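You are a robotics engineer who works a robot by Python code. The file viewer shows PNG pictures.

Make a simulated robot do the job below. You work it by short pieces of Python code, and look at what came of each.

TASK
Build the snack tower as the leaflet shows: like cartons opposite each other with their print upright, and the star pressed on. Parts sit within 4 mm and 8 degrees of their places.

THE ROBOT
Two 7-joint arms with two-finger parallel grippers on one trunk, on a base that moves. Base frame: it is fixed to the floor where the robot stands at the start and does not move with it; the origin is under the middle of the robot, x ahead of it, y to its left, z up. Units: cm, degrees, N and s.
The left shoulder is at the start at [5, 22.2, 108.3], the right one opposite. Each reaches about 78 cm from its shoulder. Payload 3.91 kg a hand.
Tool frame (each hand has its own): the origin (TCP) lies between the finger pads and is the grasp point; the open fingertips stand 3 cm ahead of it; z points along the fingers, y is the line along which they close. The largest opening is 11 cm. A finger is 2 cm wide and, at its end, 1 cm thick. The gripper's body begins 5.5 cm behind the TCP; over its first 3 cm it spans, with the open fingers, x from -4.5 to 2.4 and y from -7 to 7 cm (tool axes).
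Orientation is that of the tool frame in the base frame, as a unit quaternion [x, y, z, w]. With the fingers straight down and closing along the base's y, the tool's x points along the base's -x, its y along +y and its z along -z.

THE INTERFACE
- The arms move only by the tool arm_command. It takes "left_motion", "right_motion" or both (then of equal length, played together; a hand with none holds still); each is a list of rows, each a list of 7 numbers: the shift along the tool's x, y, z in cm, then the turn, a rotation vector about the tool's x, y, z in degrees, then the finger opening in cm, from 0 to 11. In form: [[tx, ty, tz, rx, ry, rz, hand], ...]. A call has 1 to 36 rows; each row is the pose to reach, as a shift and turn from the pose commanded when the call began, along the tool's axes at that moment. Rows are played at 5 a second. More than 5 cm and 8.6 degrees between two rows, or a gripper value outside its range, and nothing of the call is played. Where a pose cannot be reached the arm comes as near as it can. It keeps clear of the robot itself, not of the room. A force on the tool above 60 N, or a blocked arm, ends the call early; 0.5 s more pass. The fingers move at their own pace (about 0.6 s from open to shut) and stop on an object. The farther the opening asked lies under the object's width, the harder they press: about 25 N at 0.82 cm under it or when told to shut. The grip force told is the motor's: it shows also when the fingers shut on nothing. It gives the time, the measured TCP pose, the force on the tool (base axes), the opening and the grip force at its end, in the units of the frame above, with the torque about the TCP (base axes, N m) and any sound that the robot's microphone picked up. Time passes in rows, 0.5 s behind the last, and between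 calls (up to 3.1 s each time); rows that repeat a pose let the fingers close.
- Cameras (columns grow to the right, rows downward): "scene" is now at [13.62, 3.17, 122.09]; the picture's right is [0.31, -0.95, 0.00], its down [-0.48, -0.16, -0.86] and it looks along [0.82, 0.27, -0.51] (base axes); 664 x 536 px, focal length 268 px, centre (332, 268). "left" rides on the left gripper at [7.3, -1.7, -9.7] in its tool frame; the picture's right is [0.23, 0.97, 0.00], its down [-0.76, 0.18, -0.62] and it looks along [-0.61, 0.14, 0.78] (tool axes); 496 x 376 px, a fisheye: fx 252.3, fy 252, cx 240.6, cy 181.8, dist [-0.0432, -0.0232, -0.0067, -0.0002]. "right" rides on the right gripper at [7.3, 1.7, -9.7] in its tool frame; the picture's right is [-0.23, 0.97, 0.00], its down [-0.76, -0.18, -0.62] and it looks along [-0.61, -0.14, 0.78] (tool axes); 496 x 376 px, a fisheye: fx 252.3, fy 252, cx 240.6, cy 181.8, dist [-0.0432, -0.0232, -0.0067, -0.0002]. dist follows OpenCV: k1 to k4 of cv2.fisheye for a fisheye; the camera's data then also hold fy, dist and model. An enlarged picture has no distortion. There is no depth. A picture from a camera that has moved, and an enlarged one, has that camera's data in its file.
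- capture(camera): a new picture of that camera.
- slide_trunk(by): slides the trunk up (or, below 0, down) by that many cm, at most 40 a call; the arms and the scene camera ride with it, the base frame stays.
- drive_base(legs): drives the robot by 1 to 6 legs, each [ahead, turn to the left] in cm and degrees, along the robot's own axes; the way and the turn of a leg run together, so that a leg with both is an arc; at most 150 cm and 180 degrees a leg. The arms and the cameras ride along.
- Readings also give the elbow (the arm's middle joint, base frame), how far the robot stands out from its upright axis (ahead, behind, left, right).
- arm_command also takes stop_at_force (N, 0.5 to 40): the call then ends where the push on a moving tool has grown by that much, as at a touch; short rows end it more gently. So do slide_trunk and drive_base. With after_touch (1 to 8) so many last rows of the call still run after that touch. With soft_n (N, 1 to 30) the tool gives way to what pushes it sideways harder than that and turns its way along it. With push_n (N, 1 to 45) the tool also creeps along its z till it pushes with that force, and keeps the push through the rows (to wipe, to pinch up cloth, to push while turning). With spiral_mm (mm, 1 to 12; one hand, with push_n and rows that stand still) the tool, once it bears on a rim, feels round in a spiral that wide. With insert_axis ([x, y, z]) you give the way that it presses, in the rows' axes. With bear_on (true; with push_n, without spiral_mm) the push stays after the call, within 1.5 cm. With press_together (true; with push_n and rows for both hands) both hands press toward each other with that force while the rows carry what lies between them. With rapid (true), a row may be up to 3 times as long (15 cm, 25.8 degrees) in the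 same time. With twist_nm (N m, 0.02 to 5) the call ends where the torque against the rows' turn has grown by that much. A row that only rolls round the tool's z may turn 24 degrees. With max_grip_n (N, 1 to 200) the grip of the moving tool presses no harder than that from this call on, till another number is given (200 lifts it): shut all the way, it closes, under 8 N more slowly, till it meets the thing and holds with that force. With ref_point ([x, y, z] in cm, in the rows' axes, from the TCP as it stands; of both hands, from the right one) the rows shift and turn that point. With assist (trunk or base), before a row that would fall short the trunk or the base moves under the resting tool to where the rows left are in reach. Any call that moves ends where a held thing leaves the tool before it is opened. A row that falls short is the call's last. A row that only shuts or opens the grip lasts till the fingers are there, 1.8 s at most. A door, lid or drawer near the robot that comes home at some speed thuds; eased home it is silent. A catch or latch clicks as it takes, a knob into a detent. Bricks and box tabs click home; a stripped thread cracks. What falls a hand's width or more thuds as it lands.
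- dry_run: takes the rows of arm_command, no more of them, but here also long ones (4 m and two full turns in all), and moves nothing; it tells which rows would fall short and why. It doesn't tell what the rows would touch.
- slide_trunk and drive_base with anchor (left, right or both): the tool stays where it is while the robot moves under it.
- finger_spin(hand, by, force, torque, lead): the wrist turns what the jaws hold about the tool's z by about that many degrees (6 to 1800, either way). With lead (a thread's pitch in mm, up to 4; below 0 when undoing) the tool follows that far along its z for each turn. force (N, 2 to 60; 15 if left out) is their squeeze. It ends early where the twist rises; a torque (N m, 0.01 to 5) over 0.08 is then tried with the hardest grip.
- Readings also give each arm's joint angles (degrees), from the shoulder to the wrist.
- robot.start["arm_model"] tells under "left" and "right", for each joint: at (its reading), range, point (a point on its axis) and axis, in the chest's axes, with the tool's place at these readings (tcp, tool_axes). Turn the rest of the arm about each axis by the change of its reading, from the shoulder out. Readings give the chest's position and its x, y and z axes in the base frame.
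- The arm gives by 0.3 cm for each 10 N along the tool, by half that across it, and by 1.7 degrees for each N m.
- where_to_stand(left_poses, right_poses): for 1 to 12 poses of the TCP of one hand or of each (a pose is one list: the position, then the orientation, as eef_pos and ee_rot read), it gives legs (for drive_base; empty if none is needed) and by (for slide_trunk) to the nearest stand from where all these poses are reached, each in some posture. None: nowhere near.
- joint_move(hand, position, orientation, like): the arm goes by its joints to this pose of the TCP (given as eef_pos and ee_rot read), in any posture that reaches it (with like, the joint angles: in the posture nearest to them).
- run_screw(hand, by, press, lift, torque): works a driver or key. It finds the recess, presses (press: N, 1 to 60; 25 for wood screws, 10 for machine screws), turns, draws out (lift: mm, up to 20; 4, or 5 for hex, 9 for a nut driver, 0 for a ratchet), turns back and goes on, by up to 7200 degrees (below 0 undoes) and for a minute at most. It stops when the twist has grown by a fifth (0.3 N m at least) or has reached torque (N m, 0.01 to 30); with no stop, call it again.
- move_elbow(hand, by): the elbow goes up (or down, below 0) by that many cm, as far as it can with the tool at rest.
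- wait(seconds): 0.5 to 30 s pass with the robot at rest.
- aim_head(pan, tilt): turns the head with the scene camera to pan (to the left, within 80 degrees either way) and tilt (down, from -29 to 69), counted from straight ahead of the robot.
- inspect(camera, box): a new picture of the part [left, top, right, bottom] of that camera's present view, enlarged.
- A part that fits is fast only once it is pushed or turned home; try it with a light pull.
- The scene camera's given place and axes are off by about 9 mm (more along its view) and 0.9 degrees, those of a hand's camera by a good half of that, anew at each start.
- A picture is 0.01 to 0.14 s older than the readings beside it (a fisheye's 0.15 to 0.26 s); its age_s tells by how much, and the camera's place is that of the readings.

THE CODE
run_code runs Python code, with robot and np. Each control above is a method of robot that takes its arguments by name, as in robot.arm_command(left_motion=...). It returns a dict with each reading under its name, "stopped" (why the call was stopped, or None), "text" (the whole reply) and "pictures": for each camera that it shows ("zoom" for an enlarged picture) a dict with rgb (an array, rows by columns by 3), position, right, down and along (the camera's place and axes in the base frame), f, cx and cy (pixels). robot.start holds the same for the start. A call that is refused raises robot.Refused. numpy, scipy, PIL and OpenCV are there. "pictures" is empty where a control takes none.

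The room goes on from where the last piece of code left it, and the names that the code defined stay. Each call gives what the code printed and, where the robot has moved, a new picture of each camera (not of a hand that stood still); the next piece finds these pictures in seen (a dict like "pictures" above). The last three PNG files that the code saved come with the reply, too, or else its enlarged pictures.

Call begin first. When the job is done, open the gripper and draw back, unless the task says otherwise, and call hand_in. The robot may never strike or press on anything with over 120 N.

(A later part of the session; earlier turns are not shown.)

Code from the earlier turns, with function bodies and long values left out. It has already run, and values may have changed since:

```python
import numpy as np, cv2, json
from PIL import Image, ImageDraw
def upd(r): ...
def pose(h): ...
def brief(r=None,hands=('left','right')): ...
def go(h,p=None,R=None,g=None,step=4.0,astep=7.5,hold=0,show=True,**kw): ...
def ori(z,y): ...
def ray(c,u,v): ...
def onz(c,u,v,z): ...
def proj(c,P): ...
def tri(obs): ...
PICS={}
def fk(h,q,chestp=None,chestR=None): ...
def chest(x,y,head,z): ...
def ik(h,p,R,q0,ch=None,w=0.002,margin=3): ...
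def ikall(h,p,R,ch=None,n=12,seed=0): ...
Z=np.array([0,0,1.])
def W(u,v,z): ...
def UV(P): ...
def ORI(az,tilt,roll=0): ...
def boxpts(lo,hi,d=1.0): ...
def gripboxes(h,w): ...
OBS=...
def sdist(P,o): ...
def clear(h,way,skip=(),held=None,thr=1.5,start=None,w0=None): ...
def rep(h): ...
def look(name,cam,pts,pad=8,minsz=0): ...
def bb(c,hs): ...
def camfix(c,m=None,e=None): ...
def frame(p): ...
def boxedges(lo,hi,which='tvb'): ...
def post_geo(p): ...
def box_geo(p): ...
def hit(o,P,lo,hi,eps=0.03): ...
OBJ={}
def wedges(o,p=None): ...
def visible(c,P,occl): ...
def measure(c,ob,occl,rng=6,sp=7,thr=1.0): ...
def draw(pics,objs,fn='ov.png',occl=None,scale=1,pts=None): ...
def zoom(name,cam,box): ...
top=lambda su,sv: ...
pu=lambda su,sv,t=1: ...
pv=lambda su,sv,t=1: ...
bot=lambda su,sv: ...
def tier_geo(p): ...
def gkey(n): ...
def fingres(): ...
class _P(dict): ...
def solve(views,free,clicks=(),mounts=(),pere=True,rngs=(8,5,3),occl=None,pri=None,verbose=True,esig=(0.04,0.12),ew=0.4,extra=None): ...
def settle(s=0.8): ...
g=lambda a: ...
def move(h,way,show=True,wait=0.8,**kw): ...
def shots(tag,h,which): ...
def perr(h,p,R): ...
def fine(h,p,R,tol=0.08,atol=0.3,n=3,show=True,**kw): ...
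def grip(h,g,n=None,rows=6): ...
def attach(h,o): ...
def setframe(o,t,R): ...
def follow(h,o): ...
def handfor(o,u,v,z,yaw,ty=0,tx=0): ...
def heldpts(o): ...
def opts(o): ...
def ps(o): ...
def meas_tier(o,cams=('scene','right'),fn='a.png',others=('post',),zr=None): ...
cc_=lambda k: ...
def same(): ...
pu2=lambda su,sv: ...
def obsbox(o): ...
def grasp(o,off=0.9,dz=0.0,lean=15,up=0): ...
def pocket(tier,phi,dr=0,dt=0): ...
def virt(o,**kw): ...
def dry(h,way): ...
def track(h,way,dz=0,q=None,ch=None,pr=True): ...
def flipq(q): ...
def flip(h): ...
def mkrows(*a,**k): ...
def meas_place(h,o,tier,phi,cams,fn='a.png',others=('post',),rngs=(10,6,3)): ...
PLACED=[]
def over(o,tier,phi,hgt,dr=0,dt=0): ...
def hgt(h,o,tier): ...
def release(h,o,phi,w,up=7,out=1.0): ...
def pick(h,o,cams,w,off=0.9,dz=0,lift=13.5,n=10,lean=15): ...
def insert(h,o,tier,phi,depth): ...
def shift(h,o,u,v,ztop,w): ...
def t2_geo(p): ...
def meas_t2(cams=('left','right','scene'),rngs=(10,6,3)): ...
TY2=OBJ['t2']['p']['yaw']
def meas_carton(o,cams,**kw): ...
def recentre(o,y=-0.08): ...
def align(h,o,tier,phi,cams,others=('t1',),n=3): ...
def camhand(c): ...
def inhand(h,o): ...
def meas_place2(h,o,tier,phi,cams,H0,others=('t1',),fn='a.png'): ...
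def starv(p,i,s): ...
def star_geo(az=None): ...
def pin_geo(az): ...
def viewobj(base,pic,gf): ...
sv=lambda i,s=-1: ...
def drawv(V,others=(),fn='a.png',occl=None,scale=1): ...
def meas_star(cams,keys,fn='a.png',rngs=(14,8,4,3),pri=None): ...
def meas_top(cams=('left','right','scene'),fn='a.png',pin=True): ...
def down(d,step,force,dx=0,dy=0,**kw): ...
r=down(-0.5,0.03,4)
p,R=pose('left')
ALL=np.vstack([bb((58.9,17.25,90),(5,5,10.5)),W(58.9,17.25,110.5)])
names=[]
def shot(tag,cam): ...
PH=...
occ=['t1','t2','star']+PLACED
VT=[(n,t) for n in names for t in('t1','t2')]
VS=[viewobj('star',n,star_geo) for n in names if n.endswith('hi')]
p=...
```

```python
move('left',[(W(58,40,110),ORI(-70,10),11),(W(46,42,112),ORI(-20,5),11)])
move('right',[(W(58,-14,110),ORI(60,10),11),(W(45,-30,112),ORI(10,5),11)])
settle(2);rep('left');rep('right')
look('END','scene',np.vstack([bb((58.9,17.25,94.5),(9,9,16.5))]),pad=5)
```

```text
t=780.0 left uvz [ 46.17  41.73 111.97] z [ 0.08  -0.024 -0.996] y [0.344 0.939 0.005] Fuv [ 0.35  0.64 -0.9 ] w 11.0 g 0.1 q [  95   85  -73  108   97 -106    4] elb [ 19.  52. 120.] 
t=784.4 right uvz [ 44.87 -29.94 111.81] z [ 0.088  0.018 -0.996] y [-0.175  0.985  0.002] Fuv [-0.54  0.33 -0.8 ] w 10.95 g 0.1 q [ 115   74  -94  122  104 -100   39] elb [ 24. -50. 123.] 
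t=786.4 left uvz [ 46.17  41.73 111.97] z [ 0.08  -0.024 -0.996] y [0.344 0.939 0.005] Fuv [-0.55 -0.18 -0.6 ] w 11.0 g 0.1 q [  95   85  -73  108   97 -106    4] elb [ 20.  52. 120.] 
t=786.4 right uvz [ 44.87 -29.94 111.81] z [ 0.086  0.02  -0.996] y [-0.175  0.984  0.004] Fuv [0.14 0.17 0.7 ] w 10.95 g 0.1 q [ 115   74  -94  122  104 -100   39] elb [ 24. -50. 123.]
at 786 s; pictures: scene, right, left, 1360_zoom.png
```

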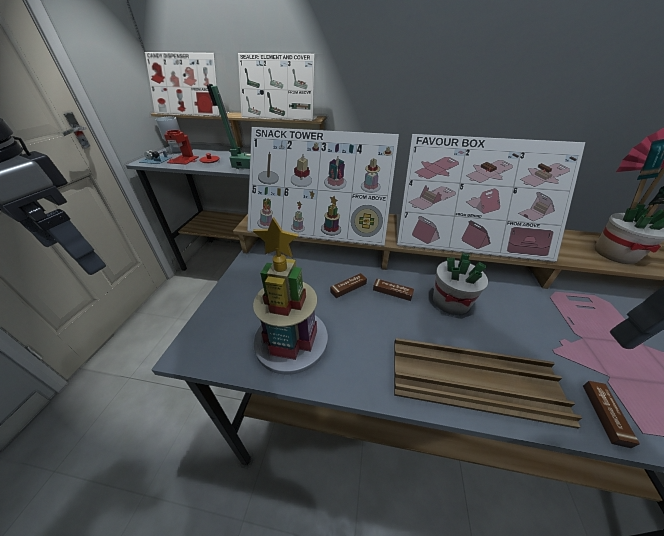

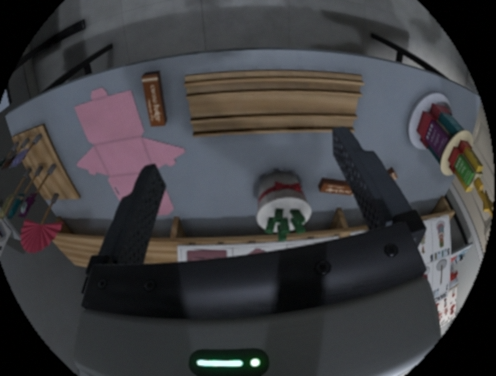

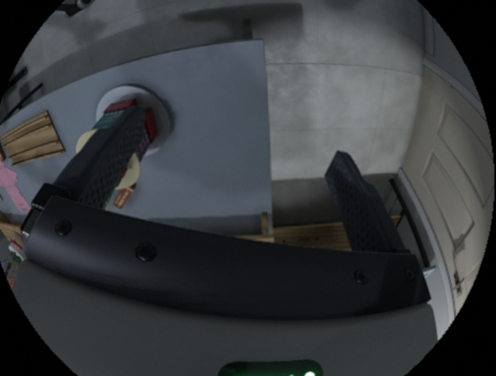

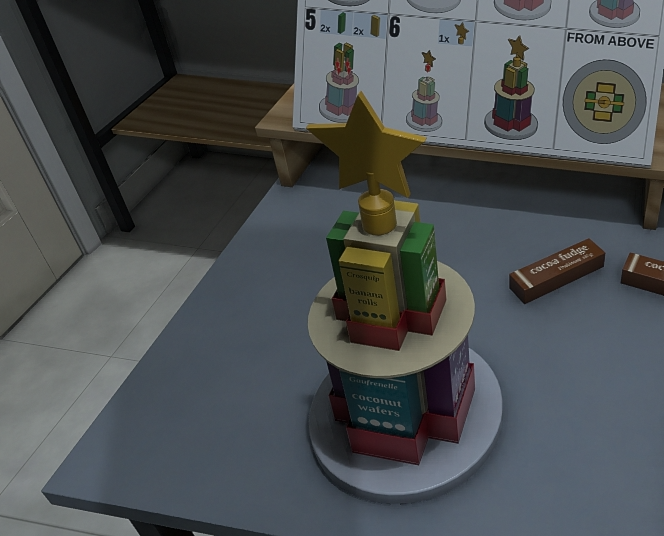

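Request:
hand_in()

```text
Handed in.
```

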